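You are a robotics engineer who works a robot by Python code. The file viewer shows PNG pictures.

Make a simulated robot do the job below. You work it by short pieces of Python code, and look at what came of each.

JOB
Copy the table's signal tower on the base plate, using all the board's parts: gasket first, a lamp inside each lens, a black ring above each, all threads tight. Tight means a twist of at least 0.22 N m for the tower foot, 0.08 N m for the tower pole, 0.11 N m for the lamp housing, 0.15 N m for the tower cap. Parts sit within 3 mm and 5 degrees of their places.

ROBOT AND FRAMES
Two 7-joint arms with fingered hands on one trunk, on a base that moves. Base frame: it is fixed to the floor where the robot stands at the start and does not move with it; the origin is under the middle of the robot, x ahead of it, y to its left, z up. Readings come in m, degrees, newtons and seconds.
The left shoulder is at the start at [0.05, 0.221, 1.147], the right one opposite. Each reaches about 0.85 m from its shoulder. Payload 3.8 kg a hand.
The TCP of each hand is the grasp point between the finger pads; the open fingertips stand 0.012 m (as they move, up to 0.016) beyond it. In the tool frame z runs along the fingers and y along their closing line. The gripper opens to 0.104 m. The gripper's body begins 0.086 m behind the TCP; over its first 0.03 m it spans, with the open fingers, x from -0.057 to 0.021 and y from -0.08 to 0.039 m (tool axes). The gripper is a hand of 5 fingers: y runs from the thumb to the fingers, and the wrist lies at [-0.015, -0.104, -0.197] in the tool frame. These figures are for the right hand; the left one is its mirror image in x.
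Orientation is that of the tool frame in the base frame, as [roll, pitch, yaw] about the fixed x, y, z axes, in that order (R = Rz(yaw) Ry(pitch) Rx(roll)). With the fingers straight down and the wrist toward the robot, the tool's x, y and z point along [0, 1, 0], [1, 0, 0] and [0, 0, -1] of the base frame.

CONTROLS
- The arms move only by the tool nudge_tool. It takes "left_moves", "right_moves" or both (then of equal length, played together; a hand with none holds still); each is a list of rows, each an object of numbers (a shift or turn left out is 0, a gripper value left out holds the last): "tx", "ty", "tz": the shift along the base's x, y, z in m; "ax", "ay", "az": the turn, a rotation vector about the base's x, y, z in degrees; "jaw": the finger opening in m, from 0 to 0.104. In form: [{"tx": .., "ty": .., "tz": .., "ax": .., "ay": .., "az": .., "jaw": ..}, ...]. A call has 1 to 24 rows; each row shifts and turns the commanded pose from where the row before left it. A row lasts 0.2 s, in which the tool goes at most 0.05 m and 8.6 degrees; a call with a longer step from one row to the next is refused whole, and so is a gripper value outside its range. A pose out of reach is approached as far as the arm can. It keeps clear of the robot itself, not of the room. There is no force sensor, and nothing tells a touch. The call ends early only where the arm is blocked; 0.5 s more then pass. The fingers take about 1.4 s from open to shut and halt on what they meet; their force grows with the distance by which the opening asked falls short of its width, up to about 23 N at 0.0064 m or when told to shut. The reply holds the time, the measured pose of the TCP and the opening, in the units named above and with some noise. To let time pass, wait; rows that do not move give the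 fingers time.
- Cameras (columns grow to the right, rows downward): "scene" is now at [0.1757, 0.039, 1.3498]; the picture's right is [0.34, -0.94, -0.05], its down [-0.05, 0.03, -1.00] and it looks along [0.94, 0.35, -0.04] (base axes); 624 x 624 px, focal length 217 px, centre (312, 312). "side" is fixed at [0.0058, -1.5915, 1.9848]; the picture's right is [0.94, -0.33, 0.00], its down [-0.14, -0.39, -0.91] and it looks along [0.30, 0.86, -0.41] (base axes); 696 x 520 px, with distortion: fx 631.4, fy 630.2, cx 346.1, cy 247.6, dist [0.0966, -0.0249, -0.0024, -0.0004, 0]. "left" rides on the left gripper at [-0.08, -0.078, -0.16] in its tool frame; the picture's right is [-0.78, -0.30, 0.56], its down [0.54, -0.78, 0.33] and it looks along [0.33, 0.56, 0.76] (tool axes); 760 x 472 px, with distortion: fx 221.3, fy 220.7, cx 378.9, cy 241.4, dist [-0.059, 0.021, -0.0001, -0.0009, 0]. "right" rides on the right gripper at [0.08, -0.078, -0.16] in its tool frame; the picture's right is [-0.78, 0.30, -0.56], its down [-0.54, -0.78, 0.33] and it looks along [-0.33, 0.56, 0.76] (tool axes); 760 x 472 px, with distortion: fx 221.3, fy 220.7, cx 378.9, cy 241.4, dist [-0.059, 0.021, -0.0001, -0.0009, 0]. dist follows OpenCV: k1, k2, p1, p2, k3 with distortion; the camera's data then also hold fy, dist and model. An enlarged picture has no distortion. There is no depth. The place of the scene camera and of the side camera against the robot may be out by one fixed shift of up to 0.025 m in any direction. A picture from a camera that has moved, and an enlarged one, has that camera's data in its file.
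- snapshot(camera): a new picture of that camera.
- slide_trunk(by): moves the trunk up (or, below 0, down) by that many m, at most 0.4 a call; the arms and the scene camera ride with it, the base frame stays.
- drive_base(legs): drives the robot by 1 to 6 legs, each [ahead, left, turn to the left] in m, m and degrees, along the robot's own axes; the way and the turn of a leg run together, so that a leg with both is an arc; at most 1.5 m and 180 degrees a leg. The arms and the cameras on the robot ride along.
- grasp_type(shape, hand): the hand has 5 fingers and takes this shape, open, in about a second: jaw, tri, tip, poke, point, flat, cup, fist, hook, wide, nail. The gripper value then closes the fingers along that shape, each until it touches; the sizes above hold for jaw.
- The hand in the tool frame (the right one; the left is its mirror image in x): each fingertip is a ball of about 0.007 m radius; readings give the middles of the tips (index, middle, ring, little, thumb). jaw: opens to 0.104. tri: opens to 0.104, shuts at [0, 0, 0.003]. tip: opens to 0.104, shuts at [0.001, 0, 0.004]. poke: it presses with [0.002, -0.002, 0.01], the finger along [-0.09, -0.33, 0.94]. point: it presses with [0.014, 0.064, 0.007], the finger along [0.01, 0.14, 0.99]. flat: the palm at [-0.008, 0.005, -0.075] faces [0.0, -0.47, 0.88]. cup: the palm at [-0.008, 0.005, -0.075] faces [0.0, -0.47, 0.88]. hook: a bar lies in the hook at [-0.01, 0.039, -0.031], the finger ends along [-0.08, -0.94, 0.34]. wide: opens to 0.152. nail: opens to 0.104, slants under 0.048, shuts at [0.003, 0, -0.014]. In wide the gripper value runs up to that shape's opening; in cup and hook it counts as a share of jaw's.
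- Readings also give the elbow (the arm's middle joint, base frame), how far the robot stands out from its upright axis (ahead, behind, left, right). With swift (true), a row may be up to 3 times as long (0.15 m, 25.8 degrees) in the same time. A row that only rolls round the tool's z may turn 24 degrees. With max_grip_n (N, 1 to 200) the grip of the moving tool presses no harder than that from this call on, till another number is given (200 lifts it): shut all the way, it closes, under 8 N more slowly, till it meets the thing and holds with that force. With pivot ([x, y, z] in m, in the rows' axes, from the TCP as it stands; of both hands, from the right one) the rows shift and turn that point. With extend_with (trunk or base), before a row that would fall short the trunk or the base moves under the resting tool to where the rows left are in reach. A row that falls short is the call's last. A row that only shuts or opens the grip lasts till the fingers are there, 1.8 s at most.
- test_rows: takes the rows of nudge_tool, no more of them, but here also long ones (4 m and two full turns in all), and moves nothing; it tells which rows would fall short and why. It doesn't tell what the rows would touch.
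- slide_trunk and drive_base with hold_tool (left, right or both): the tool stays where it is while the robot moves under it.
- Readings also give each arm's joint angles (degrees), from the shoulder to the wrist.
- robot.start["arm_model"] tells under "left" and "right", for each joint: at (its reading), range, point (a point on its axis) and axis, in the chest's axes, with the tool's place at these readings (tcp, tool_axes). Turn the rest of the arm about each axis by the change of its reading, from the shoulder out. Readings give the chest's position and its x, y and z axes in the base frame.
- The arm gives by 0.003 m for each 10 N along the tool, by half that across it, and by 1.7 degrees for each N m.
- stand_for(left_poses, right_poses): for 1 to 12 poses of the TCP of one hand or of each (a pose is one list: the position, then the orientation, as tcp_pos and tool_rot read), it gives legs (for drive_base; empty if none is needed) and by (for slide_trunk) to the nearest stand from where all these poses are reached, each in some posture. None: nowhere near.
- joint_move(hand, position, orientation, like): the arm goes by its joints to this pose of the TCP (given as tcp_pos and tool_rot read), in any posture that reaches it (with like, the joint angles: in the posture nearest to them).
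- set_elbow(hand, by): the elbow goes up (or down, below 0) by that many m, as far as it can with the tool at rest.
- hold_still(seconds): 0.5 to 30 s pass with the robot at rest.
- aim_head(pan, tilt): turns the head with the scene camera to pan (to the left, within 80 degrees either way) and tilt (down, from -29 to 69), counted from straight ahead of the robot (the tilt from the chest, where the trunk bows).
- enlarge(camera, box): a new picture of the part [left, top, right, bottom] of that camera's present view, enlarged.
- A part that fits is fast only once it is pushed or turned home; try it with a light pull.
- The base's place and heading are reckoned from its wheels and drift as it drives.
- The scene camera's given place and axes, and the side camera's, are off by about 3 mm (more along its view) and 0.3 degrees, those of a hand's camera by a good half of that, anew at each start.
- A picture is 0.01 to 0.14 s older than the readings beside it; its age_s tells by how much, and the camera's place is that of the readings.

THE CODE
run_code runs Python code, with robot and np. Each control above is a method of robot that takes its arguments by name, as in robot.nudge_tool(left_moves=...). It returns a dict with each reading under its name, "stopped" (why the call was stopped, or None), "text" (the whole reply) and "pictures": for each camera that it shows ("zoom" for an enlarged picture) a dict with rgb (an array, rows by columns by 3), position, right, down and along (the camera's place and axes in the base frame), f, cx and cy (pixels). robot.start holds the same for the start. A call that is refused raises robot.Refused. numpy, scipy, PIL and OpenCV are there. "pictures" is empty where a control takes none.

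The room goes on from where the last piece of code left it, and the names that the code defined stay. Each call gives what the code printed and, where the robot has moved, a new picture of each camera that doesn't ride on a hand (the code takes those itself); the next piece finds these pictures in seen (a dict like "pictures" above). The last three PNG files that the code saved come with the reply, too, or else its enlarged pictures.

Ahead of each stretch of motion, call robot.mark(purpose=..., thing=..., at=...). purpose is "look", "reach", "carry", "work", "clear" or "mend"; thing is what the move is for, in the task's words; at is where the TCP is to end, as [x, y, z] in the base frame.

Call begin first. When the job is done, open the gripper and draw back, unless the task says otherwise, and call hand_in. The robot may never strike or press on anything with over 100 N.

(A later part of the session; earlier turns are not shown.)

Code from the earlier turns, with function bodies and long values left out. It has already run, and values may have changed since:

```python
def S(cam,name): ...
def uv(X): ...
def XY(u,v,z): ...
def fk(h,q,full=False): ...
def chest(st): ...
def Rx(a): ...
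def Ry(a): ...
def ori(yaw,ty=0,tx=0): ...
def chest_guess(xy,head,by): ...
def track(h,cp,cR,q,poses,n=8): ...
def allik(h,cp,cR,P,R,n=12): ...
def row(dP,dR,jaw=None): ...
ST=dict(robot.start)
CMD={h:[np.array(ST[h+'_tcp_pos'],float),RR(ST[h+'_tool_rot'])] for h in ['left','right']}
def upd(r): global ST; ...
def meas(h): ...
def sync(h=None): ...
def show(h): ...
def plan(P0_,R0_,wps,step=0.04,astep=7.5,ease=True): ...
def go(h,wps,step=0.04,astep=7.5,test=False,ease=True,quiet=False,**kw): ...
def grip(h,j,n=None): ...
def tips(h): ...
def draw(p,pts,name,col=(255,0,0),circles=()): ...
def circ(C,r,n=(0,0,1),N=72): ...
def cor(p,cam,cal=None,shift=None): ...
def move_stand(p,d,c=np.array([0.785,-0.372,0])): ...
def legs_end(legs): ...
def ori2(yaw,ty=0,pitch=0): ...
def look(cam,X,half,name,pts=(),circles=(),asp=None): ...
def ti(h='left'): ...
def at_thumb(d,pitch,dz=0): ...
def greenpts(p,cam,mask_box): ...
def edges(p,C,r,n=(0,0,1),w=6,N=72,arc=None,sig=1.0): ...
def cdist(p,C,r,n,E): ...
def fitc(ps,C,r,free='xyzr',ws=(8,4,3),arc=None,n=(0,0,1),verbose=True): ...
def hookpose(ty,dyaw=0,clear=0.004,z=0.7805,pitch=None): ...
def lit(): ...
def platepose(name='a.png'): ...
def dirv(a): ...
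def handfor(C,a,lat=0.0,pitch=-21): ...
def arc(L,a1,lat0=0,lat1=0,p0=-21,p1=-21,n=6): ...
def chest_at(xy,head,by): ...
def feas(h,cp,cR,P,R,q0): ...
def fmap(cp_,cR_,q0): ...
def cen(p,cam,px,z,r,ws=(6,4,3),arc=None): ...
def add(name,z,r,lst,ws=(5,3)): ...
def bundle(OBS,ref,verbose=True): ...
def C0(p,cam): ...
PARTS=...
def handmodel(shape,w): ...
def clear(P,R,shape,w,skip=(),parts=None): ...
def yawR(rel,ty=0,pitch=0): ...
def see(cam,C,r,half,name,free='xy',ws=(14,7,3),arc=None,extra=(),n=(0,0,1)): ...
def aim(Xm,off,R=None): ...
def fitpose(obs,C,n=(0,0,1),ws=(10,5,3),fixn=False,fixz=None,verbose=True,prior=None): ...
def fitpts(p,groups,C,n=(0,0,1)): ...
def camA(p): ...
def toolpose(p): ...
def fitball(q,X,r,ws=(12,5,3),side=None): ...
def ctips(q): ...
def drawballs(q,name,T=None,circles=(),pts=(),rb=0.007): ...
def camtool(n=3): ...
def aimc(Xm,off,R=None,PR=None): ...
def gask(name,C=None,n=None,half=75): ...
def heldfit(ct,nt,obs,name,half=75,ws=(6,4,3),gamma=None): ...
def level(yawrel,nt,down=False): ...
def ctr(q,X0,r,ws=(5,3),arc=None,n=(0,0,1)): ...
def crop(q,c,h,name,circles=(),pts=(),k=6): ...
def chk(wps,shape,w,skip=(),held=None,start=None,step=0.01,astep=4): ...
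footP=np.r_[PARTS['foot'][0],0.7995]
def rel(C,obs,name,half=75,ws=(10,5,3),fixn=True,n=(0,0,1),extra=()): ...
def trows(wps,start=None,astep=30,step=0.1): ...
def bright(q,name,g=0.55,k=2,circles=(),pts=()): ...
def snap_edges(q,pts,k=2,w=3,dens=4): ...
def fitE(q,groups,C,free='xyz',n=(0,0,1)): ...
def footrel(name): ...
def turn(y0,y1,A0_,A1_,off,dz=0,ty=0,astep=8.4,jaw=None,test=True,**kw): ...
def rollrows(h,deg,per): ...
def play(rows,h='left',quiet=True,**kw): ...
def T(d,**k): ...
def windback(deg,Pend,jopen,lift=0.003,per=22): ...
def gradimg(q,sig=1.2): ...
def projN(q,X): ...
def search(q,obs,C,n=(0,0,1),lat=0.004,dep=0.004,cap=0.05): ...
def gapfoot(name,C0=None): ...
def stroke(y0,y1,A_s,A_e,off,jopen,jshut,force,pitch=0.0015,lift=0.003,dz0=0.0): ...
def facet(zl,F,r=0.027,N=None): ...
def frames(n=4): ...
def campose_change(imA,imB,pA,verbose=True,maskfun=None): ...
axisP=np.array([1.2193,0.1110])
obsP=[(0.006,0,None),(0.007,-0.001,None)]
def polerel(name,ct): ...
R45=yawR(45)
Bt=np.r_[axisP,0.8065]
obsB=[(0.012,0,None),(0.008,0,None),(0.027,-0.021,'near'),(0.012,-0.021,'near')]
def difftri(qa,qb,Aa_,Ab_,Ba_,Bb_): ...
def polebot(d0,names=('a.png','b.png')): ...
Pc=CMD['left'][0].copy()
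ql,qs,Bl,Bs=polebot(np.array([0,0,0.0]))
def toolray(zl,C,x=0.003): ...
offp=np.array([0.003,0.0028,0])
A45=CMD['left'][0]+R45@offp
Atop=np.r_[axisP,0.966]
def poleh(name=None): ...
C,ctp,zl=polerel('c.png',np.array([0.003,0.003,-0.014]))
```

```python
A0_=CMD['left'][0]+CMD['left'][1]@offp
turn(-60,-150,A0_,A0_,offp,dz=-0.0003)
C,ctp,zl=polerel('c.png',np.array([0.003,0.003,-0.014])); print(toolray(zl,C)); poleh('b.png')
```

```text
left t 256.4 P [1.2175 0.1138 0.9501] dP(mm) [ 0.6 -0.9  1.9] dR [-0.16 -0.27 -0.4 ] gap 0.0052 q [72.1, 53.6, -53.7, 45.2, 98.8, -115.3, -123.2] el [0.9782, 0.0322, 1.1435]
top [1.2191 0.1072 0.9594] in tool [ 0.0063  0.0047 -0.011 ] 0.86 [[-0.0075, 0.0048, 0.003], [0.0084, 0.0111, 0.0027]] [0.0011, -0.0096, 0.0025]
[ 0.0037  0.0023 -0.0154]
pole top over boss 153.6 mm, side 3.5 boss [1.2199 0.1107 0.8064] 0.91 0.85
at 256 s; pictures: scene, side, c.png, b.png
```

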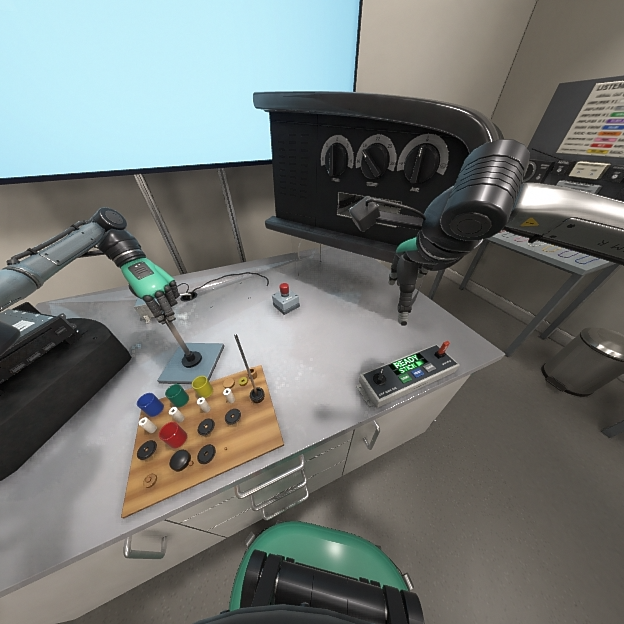

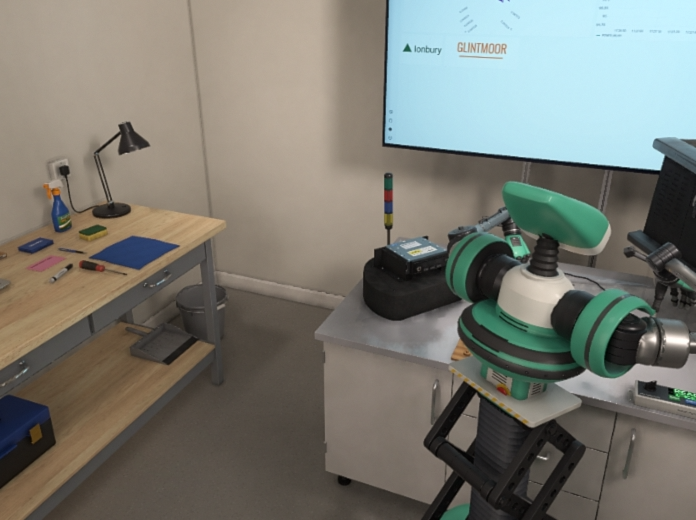

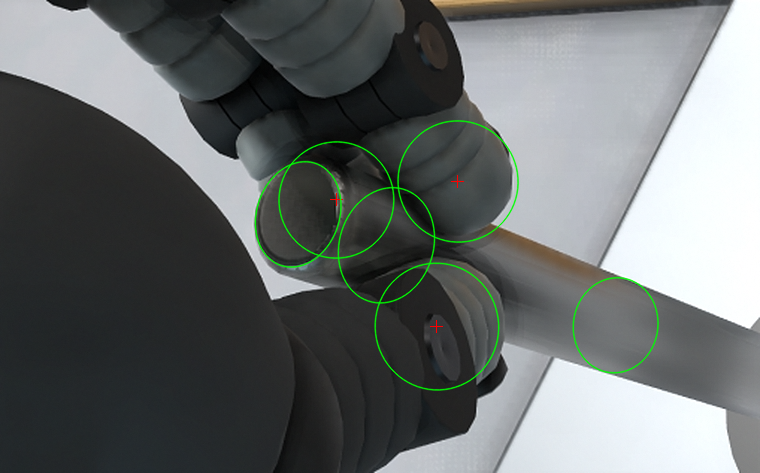

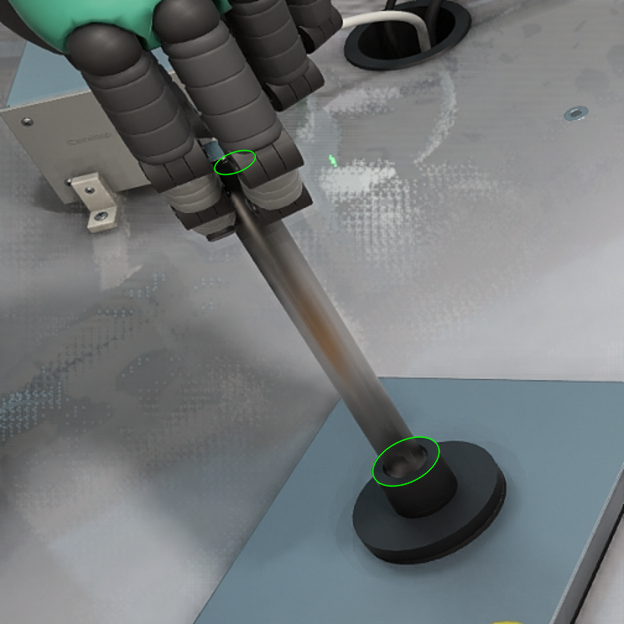

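```python
def curyaw(): Rc=CMD['left'][1]; return (np.degrees(np.arctan2(Rc[1,1],Rc[0,1]))-47.7+180)%360-180
Ap=np.array([1.2195,0.1108])
P0=CMD['left'][0]
play([dict(jaw=0.034),T([Ap[0]-P0[0],Ap[1]-P0[1],0])]+rollrows('left',90,22))
poleh('b.png'); C,ctp,zl=polerel('c.png',np.array([0.0,0.0,-0.016])); show('left')
```

```text
pole top over boss 160.0 mm, side 0.2 boss [1.2199 0.1107 0.8064] 0.92 0.93
top [1.2205 0.1107 0.9654] in tool [ 0.0023  0.0004 -0.0178] 0.88 [[-0.0078, 0.0241, 0.0046], [0.0091, 0.0241, 0.0038]] [-0.0002, -0.0254, 0.0034]
left t 259.6 P [1.2188 0.1097 0.9483] dP(mm) [-0.7 -1.1  0.1] dR [ 0.12  0.08 -0.7 ] gap 0.0333 q [43.2, 90.5, -47.5, 95.2, 108.0, -47.6, -31.4] el [0.8075, 0.0616, 1.1966]
at 260 s; pictures: scene, side, b.png, c.png
```

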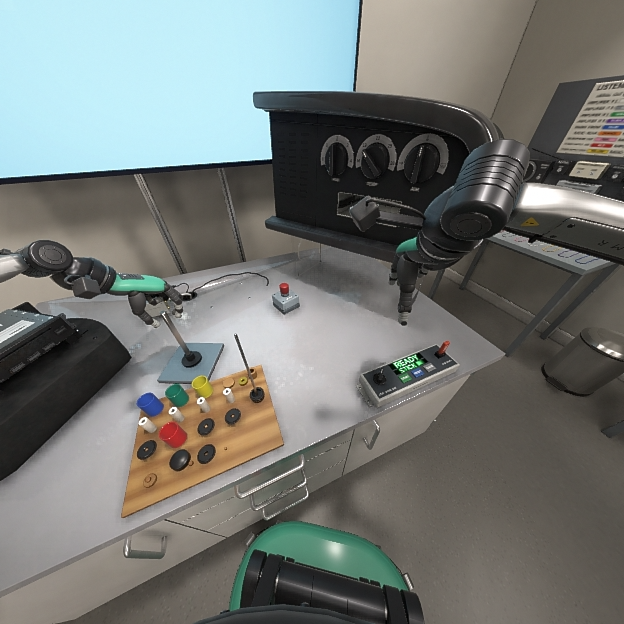

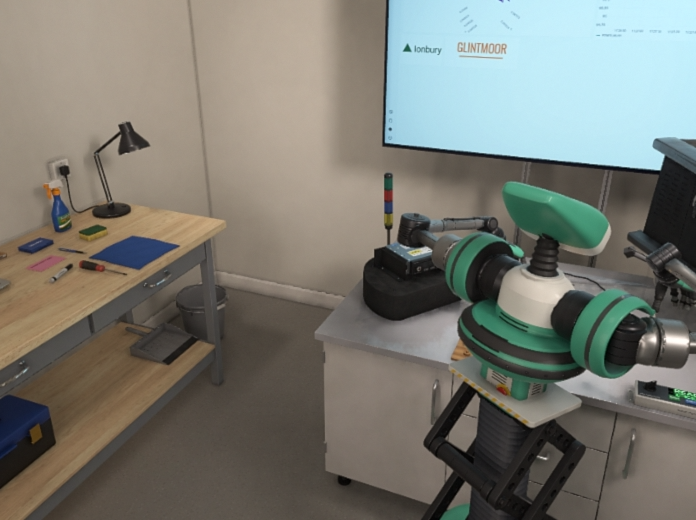

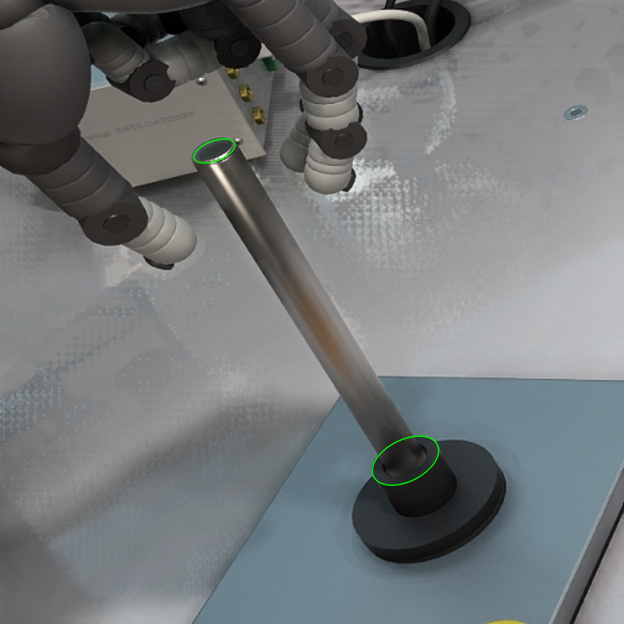

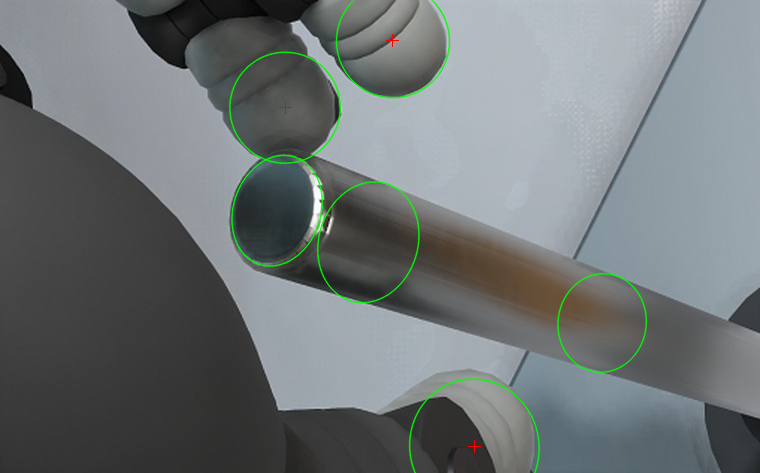

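```python
def polestroke(force=12,y0=100,y1=-150,off=np.array([0.002,0.0022,0]),back=True):
    P0=CMD['left'][0]; Pe=np.r_[Ap,P0[2]]-yawR(y0)@off
    play(rollrows('left',y0-curyaw(),22)+[T(Pe-P0,jaw=0.022)])
    upd(robot.nudge_tool(left_moves=[dict(jaw=0.0)],max_grip_n=force))
    A0_=np.r_[Ap,P0[2]]
    turn(y0,y1,A0_,A0_,off,dz=0.0015*(y1-y0)/360); print(ST['left_fingertips'][:2],ST['left_fingertips'][4])
    if back:
        P0=CMD['left'][0]; play([dict(jaw=0.034),T([Ap[0]-P0[0],Ap[1]-P0[1],0])]+rollrows('left',-60-y1,22)); poleh('b.png')
print(trows([(np.r_[Ap,0.948],yawR(y)) for y in (0,60,100,60,0,-60,-120,-150)])[:200])
polestroke()
```

```text
every row is in reach
left fingertips at the last pose, as now bent (base frame): [[1.206, 0.088, 0.943], [1.223, 0.085, 0.943], [1.245, 0.111, 1.002], [1.256, 0.11, 1.01], [1.225, 0.134, 0.944]]
left t 271.1 P [1.2195 0.1117 0.9474] dP(mm) [ 1.5 -1.7  0.2] dR [ 0.01 -0.41 -0.4 ] gap 0.0061 q [89.3, 56.3, -92.6, 45.1, 122.1, -105.7, -127.0] el [0.9747, 0.0385, 1.1854]
[[-0.0085, 0.0076, 0.0027], [0.0085, 0.0099, 0.0043]] [-0.0012, -0.0093, 0.0029]
pole top over boss 159.0 mm, side 0.2 boss [1.2199 0.1107 0.8065] 0.92 0.91
at 274 s; pictures: scene, side, b.png
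```

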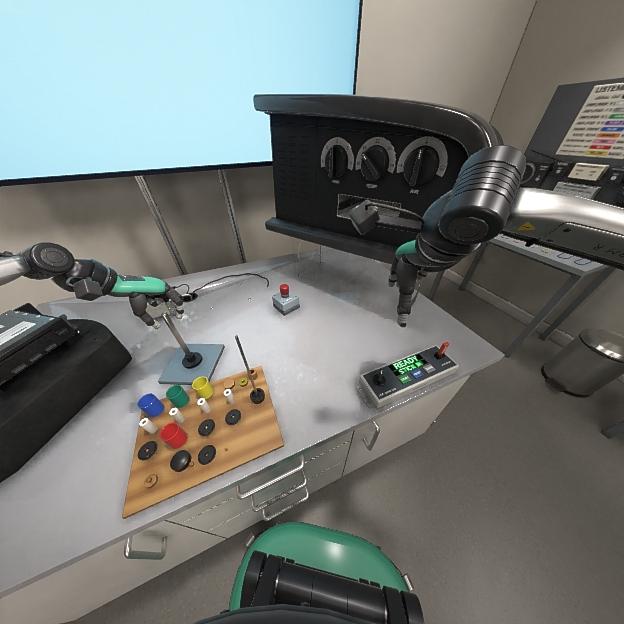

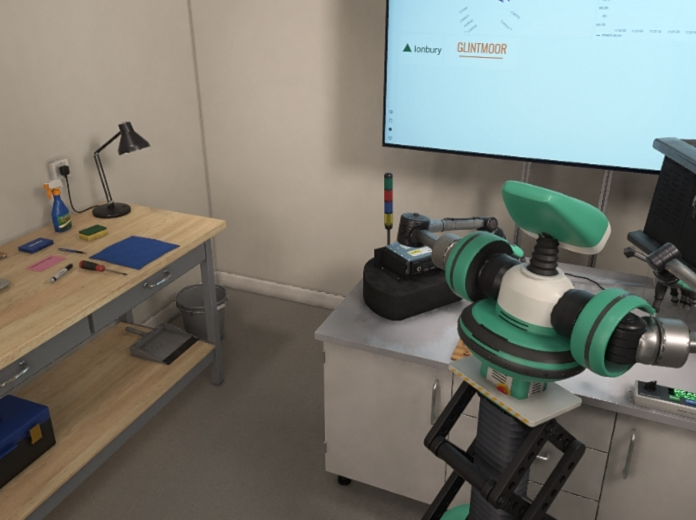

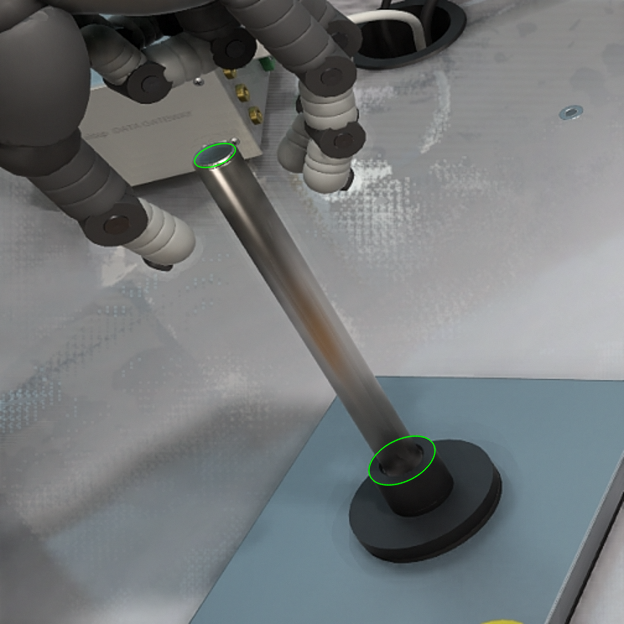

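```python
print(ST['right_tcp_pos'],ST['right_elbow'],chest(ST)[0] if callable(chest) else '')
polestroke()
```

```text
[1.3736, -0.3973, 1.0551] [1.2459, -0.761, 1.1911] [ 0.8734 -0.4514  1.2064]
left t 285.5 P [1.2185 0.1122 0.9468] dP(mm) [ 0.5 -1.2  0.7] dR [ 0.08 -0.12 -0.4 ] gap 0.0055 q [93.0, 56.1, -99.8, 45.1, 126.1, -104.6, -127.7] el [0.9763, 0.0413, 1.192]
[[-0.0078, 0.0081, 0.0044], [0.0086, 0.0091, 0.0038]] [0.0001, -0.0108, 0.0026]
pole top over boss 158.6 mm, side 0.0 boss [1.2201 0.1105 0.8064] 0.92 0.9
at 289 s; pictures: scene, side, b.png
```

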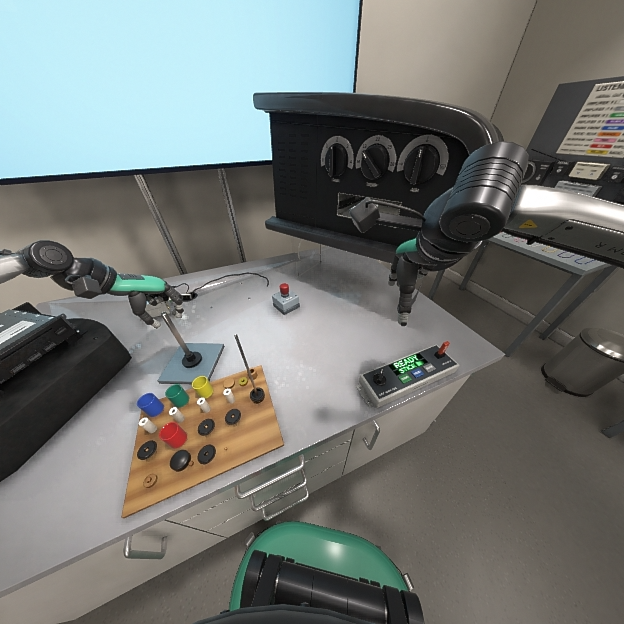

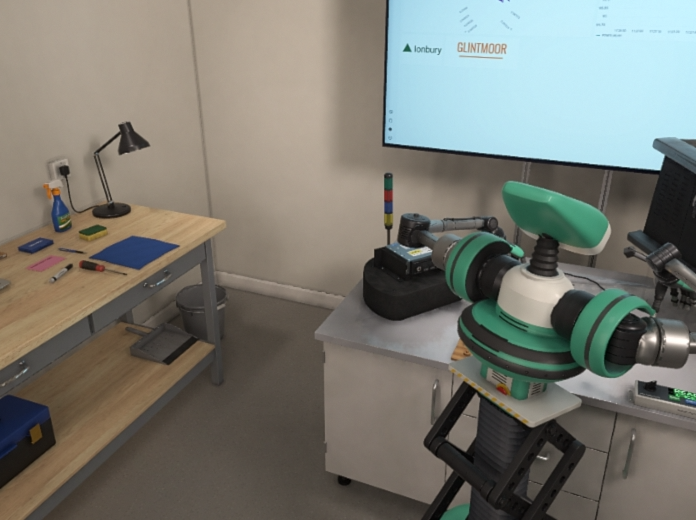

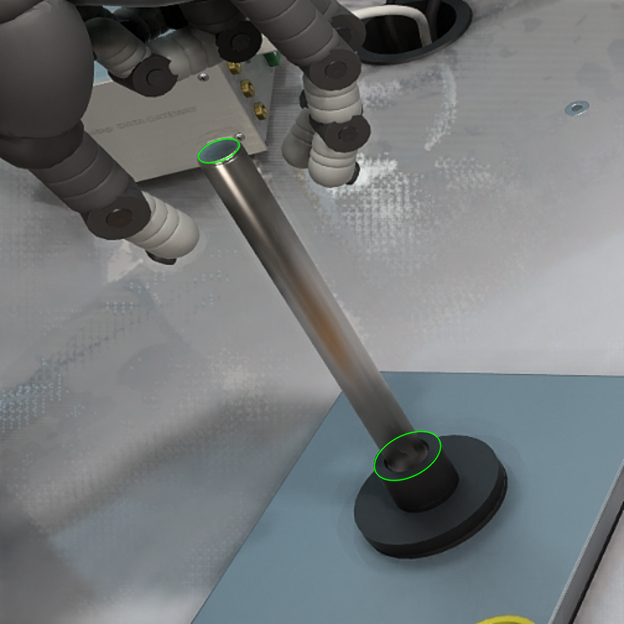

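```python
def poleh2():
    qb=cor(look('scene',Bt,18,None),'scene'); qt=cor(look('scene',Atop,14,None),'scene')
    B,s1=search(qb,obsB,Bt,lat=0.003,dep=0.0); T_,s2=search(qt,[(0.0058,0,None)],Atop-[0,0,0.001],lat=0.003,dep=0.0)
    B,_=fitpose([(qb,r,o,a) for r,o,a in obsB],B,fixn=True,fixz=True,ws=(3,2),verbose=False)
    c=np.array(qt['position']); v=T_-c; t=((B[:2]-c[:2])@v[:2])/(v[:2]@v[:2]); X=c+t*v
    print('pole top over boss %.2f mm'%((X[2]-B[2])*1000),B,round(s1,2),round(s2,2)); return X[2]-B[2]
poleh2()
z1=look('left',np.r_[axisP,0.965],14,'a.png')
off=np.array([0.0005,0.0018,0]); P0=CMD['left'][0]; A0_=np.r_[Ap+[0.001,0.0005],P0[2]]
play([T(A0_-yawR(-60)@off-P0,jaw=0.022)])
grip('left',0.0,23)
turn(-60,-105,A0_,A0_,off,astep=6); print(ST['left_fingertips'])
C,ctp,zl=polerel('c.png',np.array([0.002,0.002,-0.016]))
pA=robot.snapshot(camera='left')['pictures']['left']; imA=frames()
robot.mark(purpose='clear',thing='tower pole',at=[1.2195,0.110,0.99])
grip('left',0.04); imB=frames(); w=campose_change(imA,imB,pA); print('twist N m',-w[2]/1.7); poleh2()
z2=look('left',np.r_[axisP,0.965],14,'b.png')
```

```text
pole top over boss 158.50 mm [1.22   0.1107 0.8065] 0.88 0.92
left t 291.0 P [1.2192 0.1103 0.9466] dP(mm) [ 0.6 -0.9  0.5] dR [ 0.12  0.08 -0.3 ] gap 0.0055 q [92.7, 90.6, -97.1, 95.6, 107.2, -47.4, -30.8] el [0.8048, 0.059, 1.1989]
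tips [[-0.0094, 0.0054, 0.0031], [0.0087, 0.0102, 0.0038], [0.0251, -0.0077, -0.0574], [0.0357, -0.0084, -0.0644], [-0.0008, -0.0095, 0.0017]]
left t 293.1 P [1.2163 0.1121 0.9475] dP(mm) [-2.8 -0.4  1.4] dR [ 0.35 -0.37 -0.2 ] gap 0.0018 q [89.4, 75.6, -94.0, 69.7, 129.3, -75.6, -86.4] el [0.8798, 0.0654, 1.1967]
[[-0.0089, -0.0016, 0.0021], [0.0113, 0.0101, 0.004], [0.0251, -0.0042, -0.0659], [0.0368, -0.0062, -0.07], [-0.0033, -0.0074, 0.0018]]
top [1.2196 0.1095 0.9614] in tool [ 0.003   0.0041 -0.0155] 0.84 [[-0.0089, -0.0016, 0.0021], [0.0113, 0.0101, 0.004]] [-0.0033, -0.0074, 0.0018]
left t 294.9 P [1.2192 0.1111 0.9472] dP(mm) [ 0.1 -1.4  1.1] dR [ 0.25 -0.2  -0.2 ] gap 0.0399 q [89.5, 75.2, -94.0, 69.5, 129.2, -75.7, -86.1] el [0.8822, 0.0634, 1.1951]
tips [[-0.0089, 0.028, 0.0044], [0.0089, 0.0274, 0.0036], [0.0244, -0.0054, -0.0557], [0.0362, -0.0068, -0.0627], [0.0004, -0.0281, 0.0034]]
n 295 rot(deg) [-0.045  0.197 -0.565] +- [0.016 0.013 0.01 ] shift mm [ 3.55 -0.17  0.93] med res 0.084
twist N m 0.33263199734101223
pole top over boss 158.40 mm [1.22   0.1108 0.8064] 0.89 0.97
at 295 s; pictures: scene, side, a.png, c.png, b.png
```

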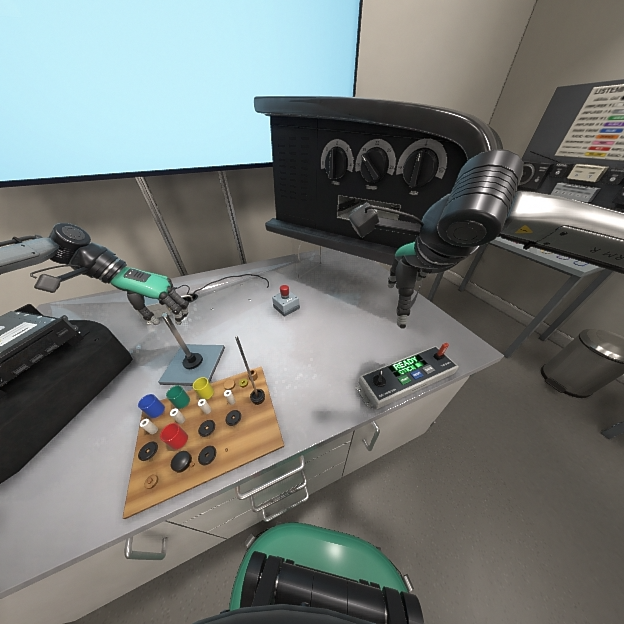

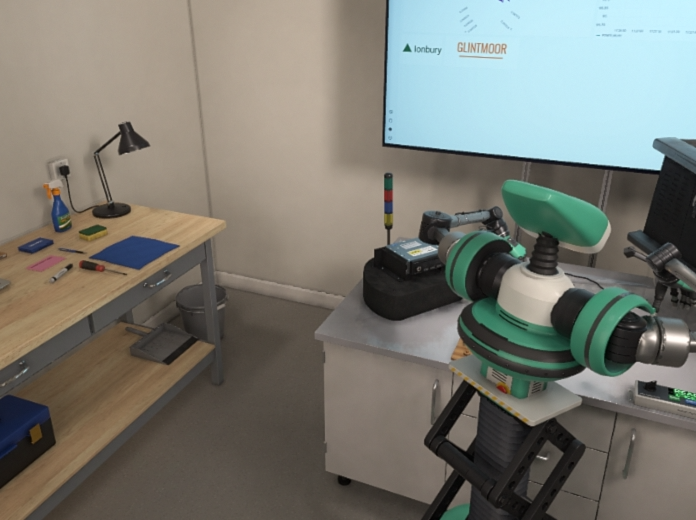

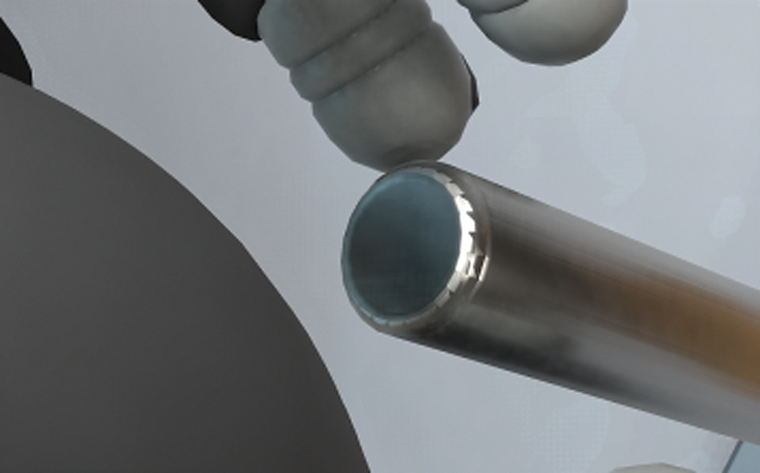

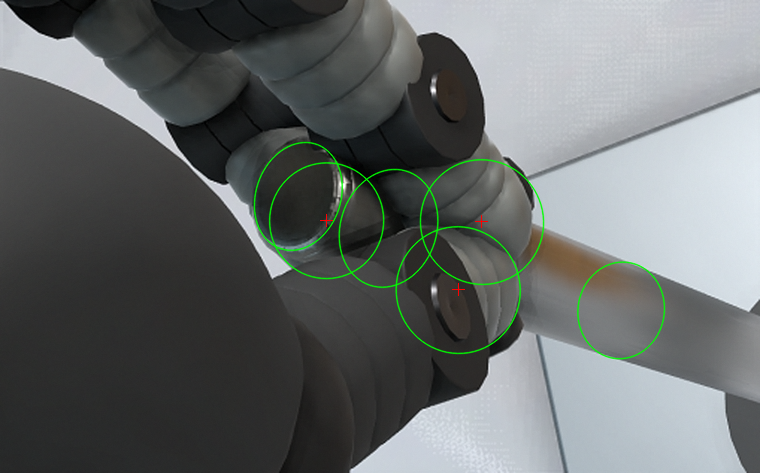

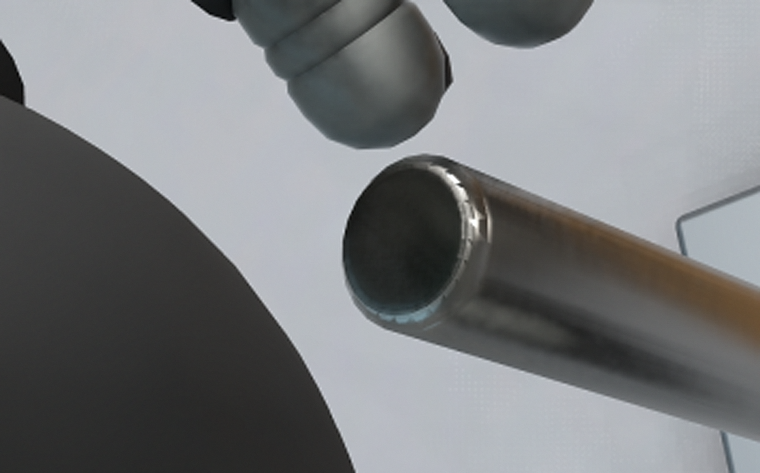

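```python
PARTS['tpole']=(axisP,0.007,0.80,0.965); PARTS['fpeg']=(footP[:2],0.005,0.772,0.778)
Hc=np.r_[PARTS['housing'][0],0.7838]; tipo=np.array([0,0,0.0035])
for ty in (-30,):
  for y in range(-180,181,15):
    R=yawR(y,ty); P=Hc-R@tipo
    print(ty,y,clear(P,R,'tri',0.052,skip=('housing',)))
```

```text
-30 -180 [(-0.1, 'board', 7), (9.0, 'holder', 16), (19.4, 'brass', 14)]
-30 -165 [(-0.1, 'board', 7), (6.1, 'holder', 16), (14.3, 'brass', 14)]
-30 -150 [(-0.1, 'board', 7), (9.3, 'holder', 16), (13.4, 'brass', 14)]
-30 -135 [(-0.1, 'board', 7), (14.2, 'brass', 16), (17.1, 'holder', 16)]
-30 -120 [(-0.1, 'board', 7), (13.1, 'holder', 22), (16.6, 'L4', 16)]
-30 -105 [(-0.1, 'board', 7), (1.4, 'holder', 22), (9.2, 'L4', 16)]
-30 -90 [(-1.0, 'holder', 22), (-0.1, 'board', 7), (6.8, 'L4', 17)]
-30 -75 [(-5.5, 'holder', 23), (-0.1, 'board', 7), (6.9, 'L4', 17)]
-30 -60 [(-5.2, 'holder', 23), (-0.1, 'board', 7), (8.0, 'ring4', 16)]
-30 -45 [(-0.1, 'board', 7), (6.1, 'holder', 21), (7.4, 'ring4', 16)]
-30 -30 [(-2.1, 'L4', 22), (-0.1, 'board', 7), (5.5, 'holder', 9)]
-30 -15 [(-6.3, 'L4', 22), (-0.1, 'board', 7), (5.6, 'holder', 9)]
-30 0 [(-9.5, 'L4', 23), (-0.1, 'board', 7), (8.3, 'brass', 9)]
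-30 15 [(-3.6, 'L4', 23), (-0.1, 'board', 7), (8.7, 'ring4', 22)]
-30 30 [(-0.1, 'board', 7), (1.6, 'L4', 11), (4.5, 'ring4', 23)]
-30 45 [(-0.1, 'board', 7), (0.6, 'L4', 11), (4.3, 'ring4', 23)]
-30 60 [(-0.1, 'board', 7), (4.3, 'ring4', 23), (7.8, 'L4', 9)]
-30 75 [(-0.1, 'board', 7), (5.7, 'ring4', 9), (9.6, 'L4', 2)]
-30 90 [(-0.1, 'board', 7), (2.0, 'ring4', 9), (14.1, 'L4', 2)]
-30 105 [(-0.1, 'board', 7), (4.2, 'ring4', 9), (21.3, 'L4', 0)]
-30 120 [(-0.1, 'board', 7), (11.0, 'ring4', 2), (21.8, 'rod', 19)]
-30 135 [(-0.1, 'board', 7), (11.5, 'ring4', 0), (21.8, 'rod', 19)]
-30 150 [(-0.1, 'board', 7), (15.8, 'ring4', 0), (21.8, 'rod', 19)]
-30 165 [(-0.1, 'board', 7), (16.5, 'holder', 16), (21.8, 'rod', 19)]
-30 180 [(-0.1, 'board', 7), (9.0, 'holder', 16), (19.4, 'brass', 14)]
at 295 s; pictures: none, as the robot has not moved
```

```python
TY=-28; Rh=yawR(-135,TY); tipo=np.array([0,0.0005,0.0035])
P0=CMD['left'][0].copy(); Hxy=PARTS['housing'][0]
def at(X,R): return (np.array(X)-R@tipo,R)
wpa=[(P0+[0,0,0.035],yawR(-107,-3),0.05),at(np.r_[Hxy+[0.012,0.04],1.035],yawR(-130,-24))+(0.055,),at(np.r_[Hxy,1.025],Rh)+(0.055,),at(np.r_[Hxy,0.83],Rh)+(0.055,)]
print(chk(wpa,'tri',0.05))
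wpb=[at(np.r_[Hxy,0.7845],Rh),at(np.r_[Hxy,0.86],Rh),at(XY(0.75,-0.95,0.99),yawR(-120,TY)),at(np.r_[axisP,1.0],yawR(-60,TY))]+[at(np.r_[axisP,0.97],yawR(y,TY)) for y in (0,60,120,150,60,0,-60,-90,-120,-135)]
print(trows(wpa+wpb)[:500])
cp,cR=chest(ST)
for (q,e),w in zip(track('left',cp,cR,np.array(ST['left_joint angles']),[w[:2] for w in wpa+wpb]),wpa+wpb):
    pts=cp+fk('left',q,True)[2]@cR.T; print(q.round(0),round(e,4),'elbow',uv(pts[3]),'wrist',uv(pts[5]))
```

```text
[(14.4, 'tpole', 14, 0.1), (17.2, 'rod', 7, 0.54), (27.6, 'housing', 7, 0.98), (28.6, 'L4', 14, 0.98), (139.8, 'boss', 7, 0.0)]
left hand would fall short: row 11, 12, 13, 17, 18 (row 11: joint 6, 7 at its end (1 is at the shoulder); short by 0.003 m and 20.0 degrees; no clear posture reaches the last pose from here; it does with the base 0.1 m ahead and 0.0 to the left; it does with the tool turned by [20.0, -20.0, -10.0] degrees about the base axes; with extend_with the robot looks for a place from which the rows are in reach)
left fingertips at the last pose, as now bent (base frame): [[1.212, 0.083, 0.975], [1.228, 0
[ 93.  73. -93.  65. 129. -84. -84.] 0.0 elbow [ 0.6496 -0.6218  1.2021] wrist [ 0.9584 -0.7334  1.1773]
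[ 98.  58. -93.  82. 134. -97. -62.] 0.0 elbow [ 0.6839 -0.6901  1.2147] wrist [ 0.8883 -0.9482  1.2122]
[ 96.  54. -94.  85. 135. -97. -60.] 0.0 elbow [ 0.6891 -0.7063  1.2106] wrist [ 0.8603 -0.9871  1.1952]
[  78.   46. -101.   72.  129.  -84.  -77.] 0.0 elbow [ 0.6888 -0.7427  1.139 ] wrist [ 0.8603 -0.9872  1.0002]
[  74.   42. -101.   64.  129.  -82.  -82.] 0.0001 elbow [ 0.6849 -0.7607  1.1171] wrist [ 0.8603 -0.9872  0.9547]
[  81.   48. -100.   76.  129.  -85.  -74.] 0.0001 elbow [ 0.69   -0.733   1.1522] wrist [ 0.8603 -0.9871  1.0301]
[ 93.  62. -95.  82. 135. -91. -60.] 0.0001 elbow [ 0.6762 -0.6704  1.1995] wrist [ 0.8956 -0.9128  1.1602]
[ 93.  80. -95.  68. 137. -72. -39.] 0.0001 elbow [ 0.6279 -0.5936  1.2028] wrist [ 0.9433 -0.6825  1.1702]
[ 86. 101. -94. 111.  74. -34.  60.] 0.0001 elbow [ 0.5409 -0.5254  1.2094] wrist [ 0.7977 -0.7196  1.1402]
[ 88.  84. -95. 119.  39. -88. 143.] 0.0001 elbow [ 0.6103 -0.5752  1.1982] wrist [ 0.7571 -0.8643  1.1402]
[ 101.   51. -110.   71.   73. -112.  169.] 0.0637 elbow [ 0.693  -0.7227  1.2203] wrist [ 0.917  -0.9541  1.1518]
[  89.   17. -144.    5.  114. -112.  169.] 0.0692 elbow [ 0.6802 -0.8789  1.1538] wrist [ 0.9963 -0.9653  1.1216]
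[  93.   19. -138.    5.  104.  -86.   95.] 0.2019 elbow [ 0.6845 -0.8757  1.175 ] wrist [ 1.004  -0.9547  1.1643]
[  87.   46. -118.    5.  161.  -77.  -17.] 0.2143 elbow [ 0.6932 -0.7401  1.1629] wrist [ 1.011  -0.6598  1.1317]
[  86.   45. -111.    5.  161.  -99.  -61.] 0.2143 elbow [ 0.694  -0.7479  1.1611] wrist [ 1.0129 -0.6746  1.1244]
[  88.   41. -120.    5.  161. -110.  -81.] 0.2143 elbow [ 0.6967 -0.7694  1.1653] wrist [ 1.0214 -0.722   1.1369]
[  90.   34. -134.    6.  161. -112. -104.] 0.2143 elbow [ 0.697  -0.7992  1.1659] wrist [ 1.0254 -0.7933  1.1409]
[  91.   30. -142.    6.  161. -112. -117.] 0.2143 elbow [ 0.6958 -0.8162  1.1661] wrist [ 1.024  -0.8325  1.1439]
at 295 s; pictures: scene, side
```

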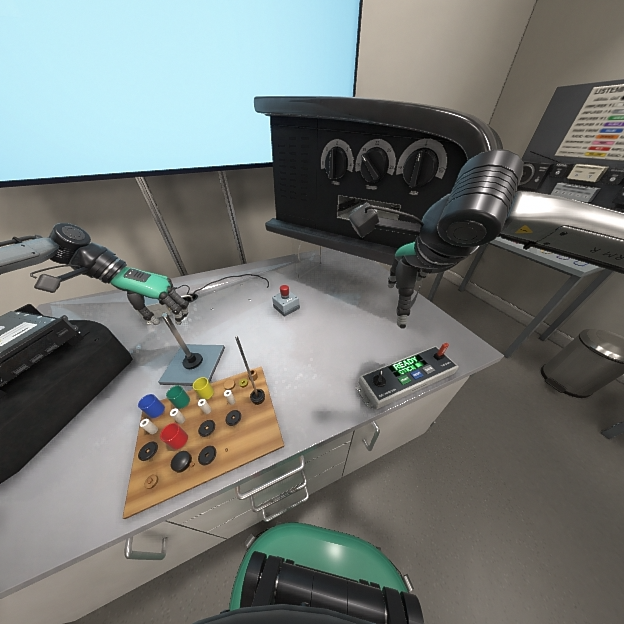

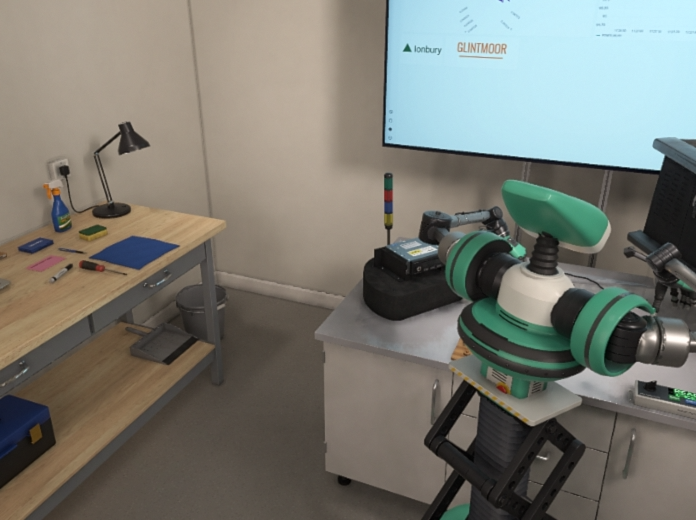

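```python
robot.mark(purpose='reach',thing='lamp housing',at=[float(Hxy[0]),float(Hxy[1]),0.787])
wpa=[(P0+[0,0,0.04],yawR(-107,-3),0.05),at(np.r_[Hxy+[0.008,0.04],1.04],yawR(-130,-24))+(0.055,),at(np.r_[Hxy,1.03],Rh)+(0.055,),at(np.r_[Hxy,0.96],Rh)+(0.055,)]
print(chk(wpa,'tri',0.05))
go('left',wpa,step=0.035)
S('left','a.png'); rodT=np.r_[Hxy,1.009]; zs=look('scene',rodT-[0,0,0.02],55,'b.png',pts=[rodT]); zl=look('left',rodT-[0,0,0.03],110,'c.png',pts=[rodT])
```

```text
[(18.9, 'tpole', 0, 0.0), (19.9, 'rod', 7, 0.73), (140.0, 'boss', 7, 0.0), (141.2, 'L4', 14, 0.97), (150.7, 'yellow', 0, 0.0)]
left t 297.8 P [ 1.2085 -0.1393  0.9646] dP(mm) [ 0.1 -1.9  1.5] dR [-0.18  0.19 -0.31] gap 0.054 q [91.4, 53.5, -95.9, 84.7, 132.5, -92.8, -64.2] el [0.9913, 0.0333, 1.1842]
at 298 s; pictures: scene, side, a.png, b.png, c.png
```

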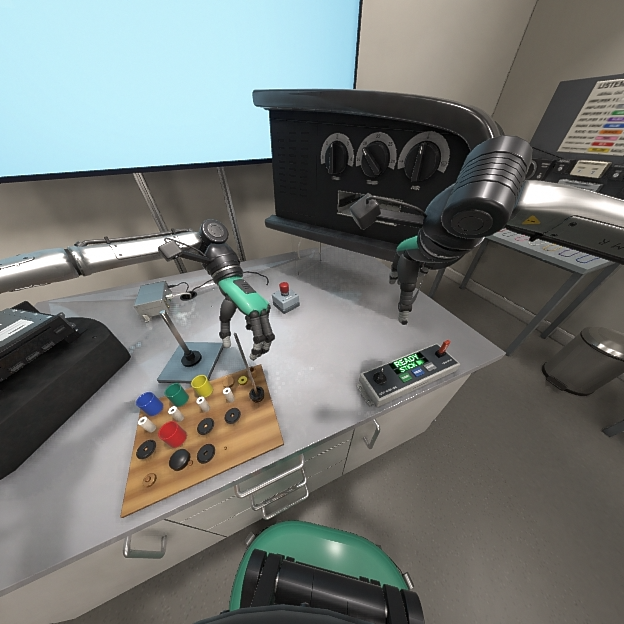

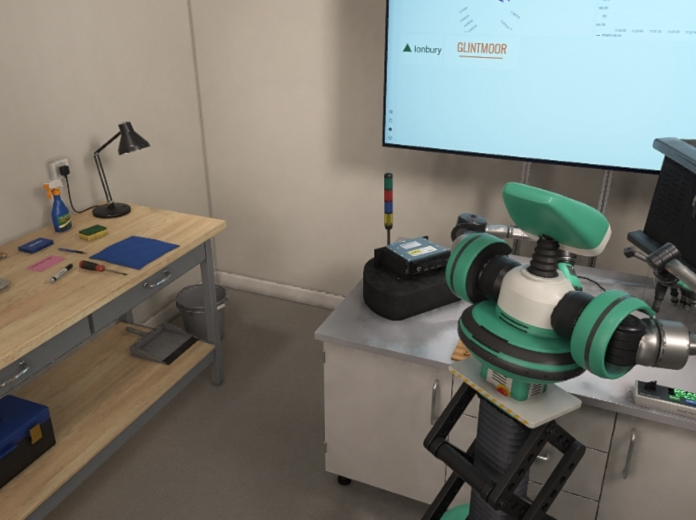

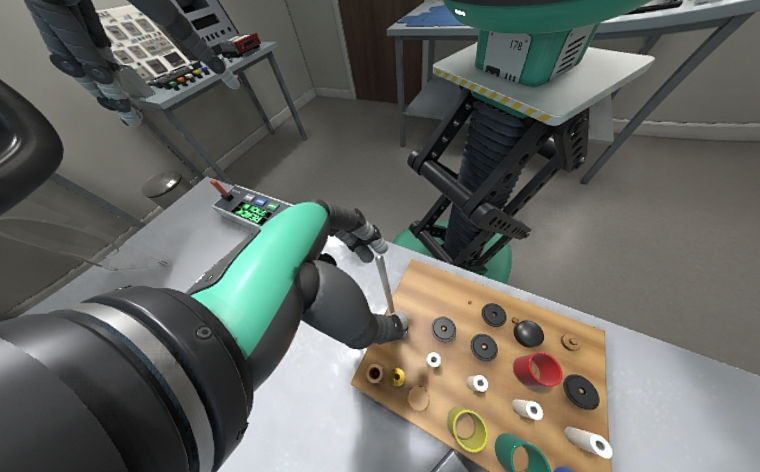

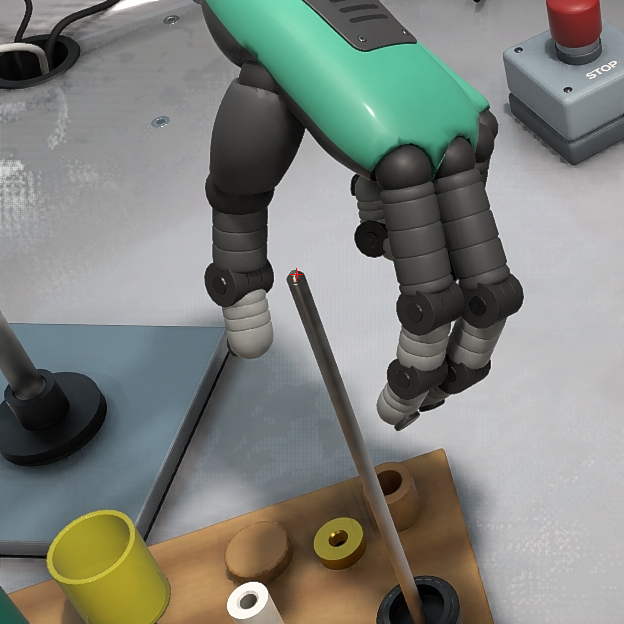

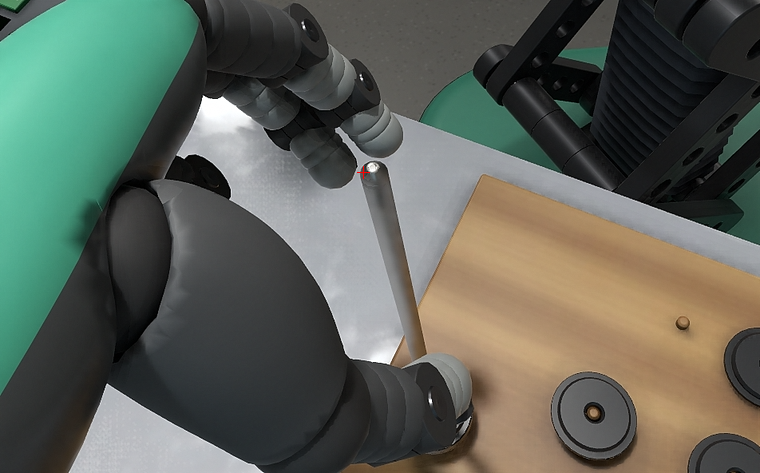

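```python
go('left',[at(np.r_[Hxy+[-0.001,0.001],0.815],Rh)+(0.052,)],step=0.035)
Hs=np.r_[Hxy,0.7914]
zl=cor(look('left',Hs,50,None),'left'); bright(zl,'a.png',circles=[(Hs,0.018)]); zs=look('scene',Hs+[0,0,0.03],40,'b.png'); S('left','c.png');
```

```text
left t 299.4 P [ 1.2073 -0.137   0.8191] dP(mm) [-0.1 -0.6  1. ] dR [-0.27  0.19 -0.26] gap 0.0527 q [76.8, 45.7, -98.5, 71.4, 127.5, -84.0, -77.2] el [1.0136, 0.0095, 1.1252]
at 299 s; pictures: scene, side, a.png, b.png, c.png
```

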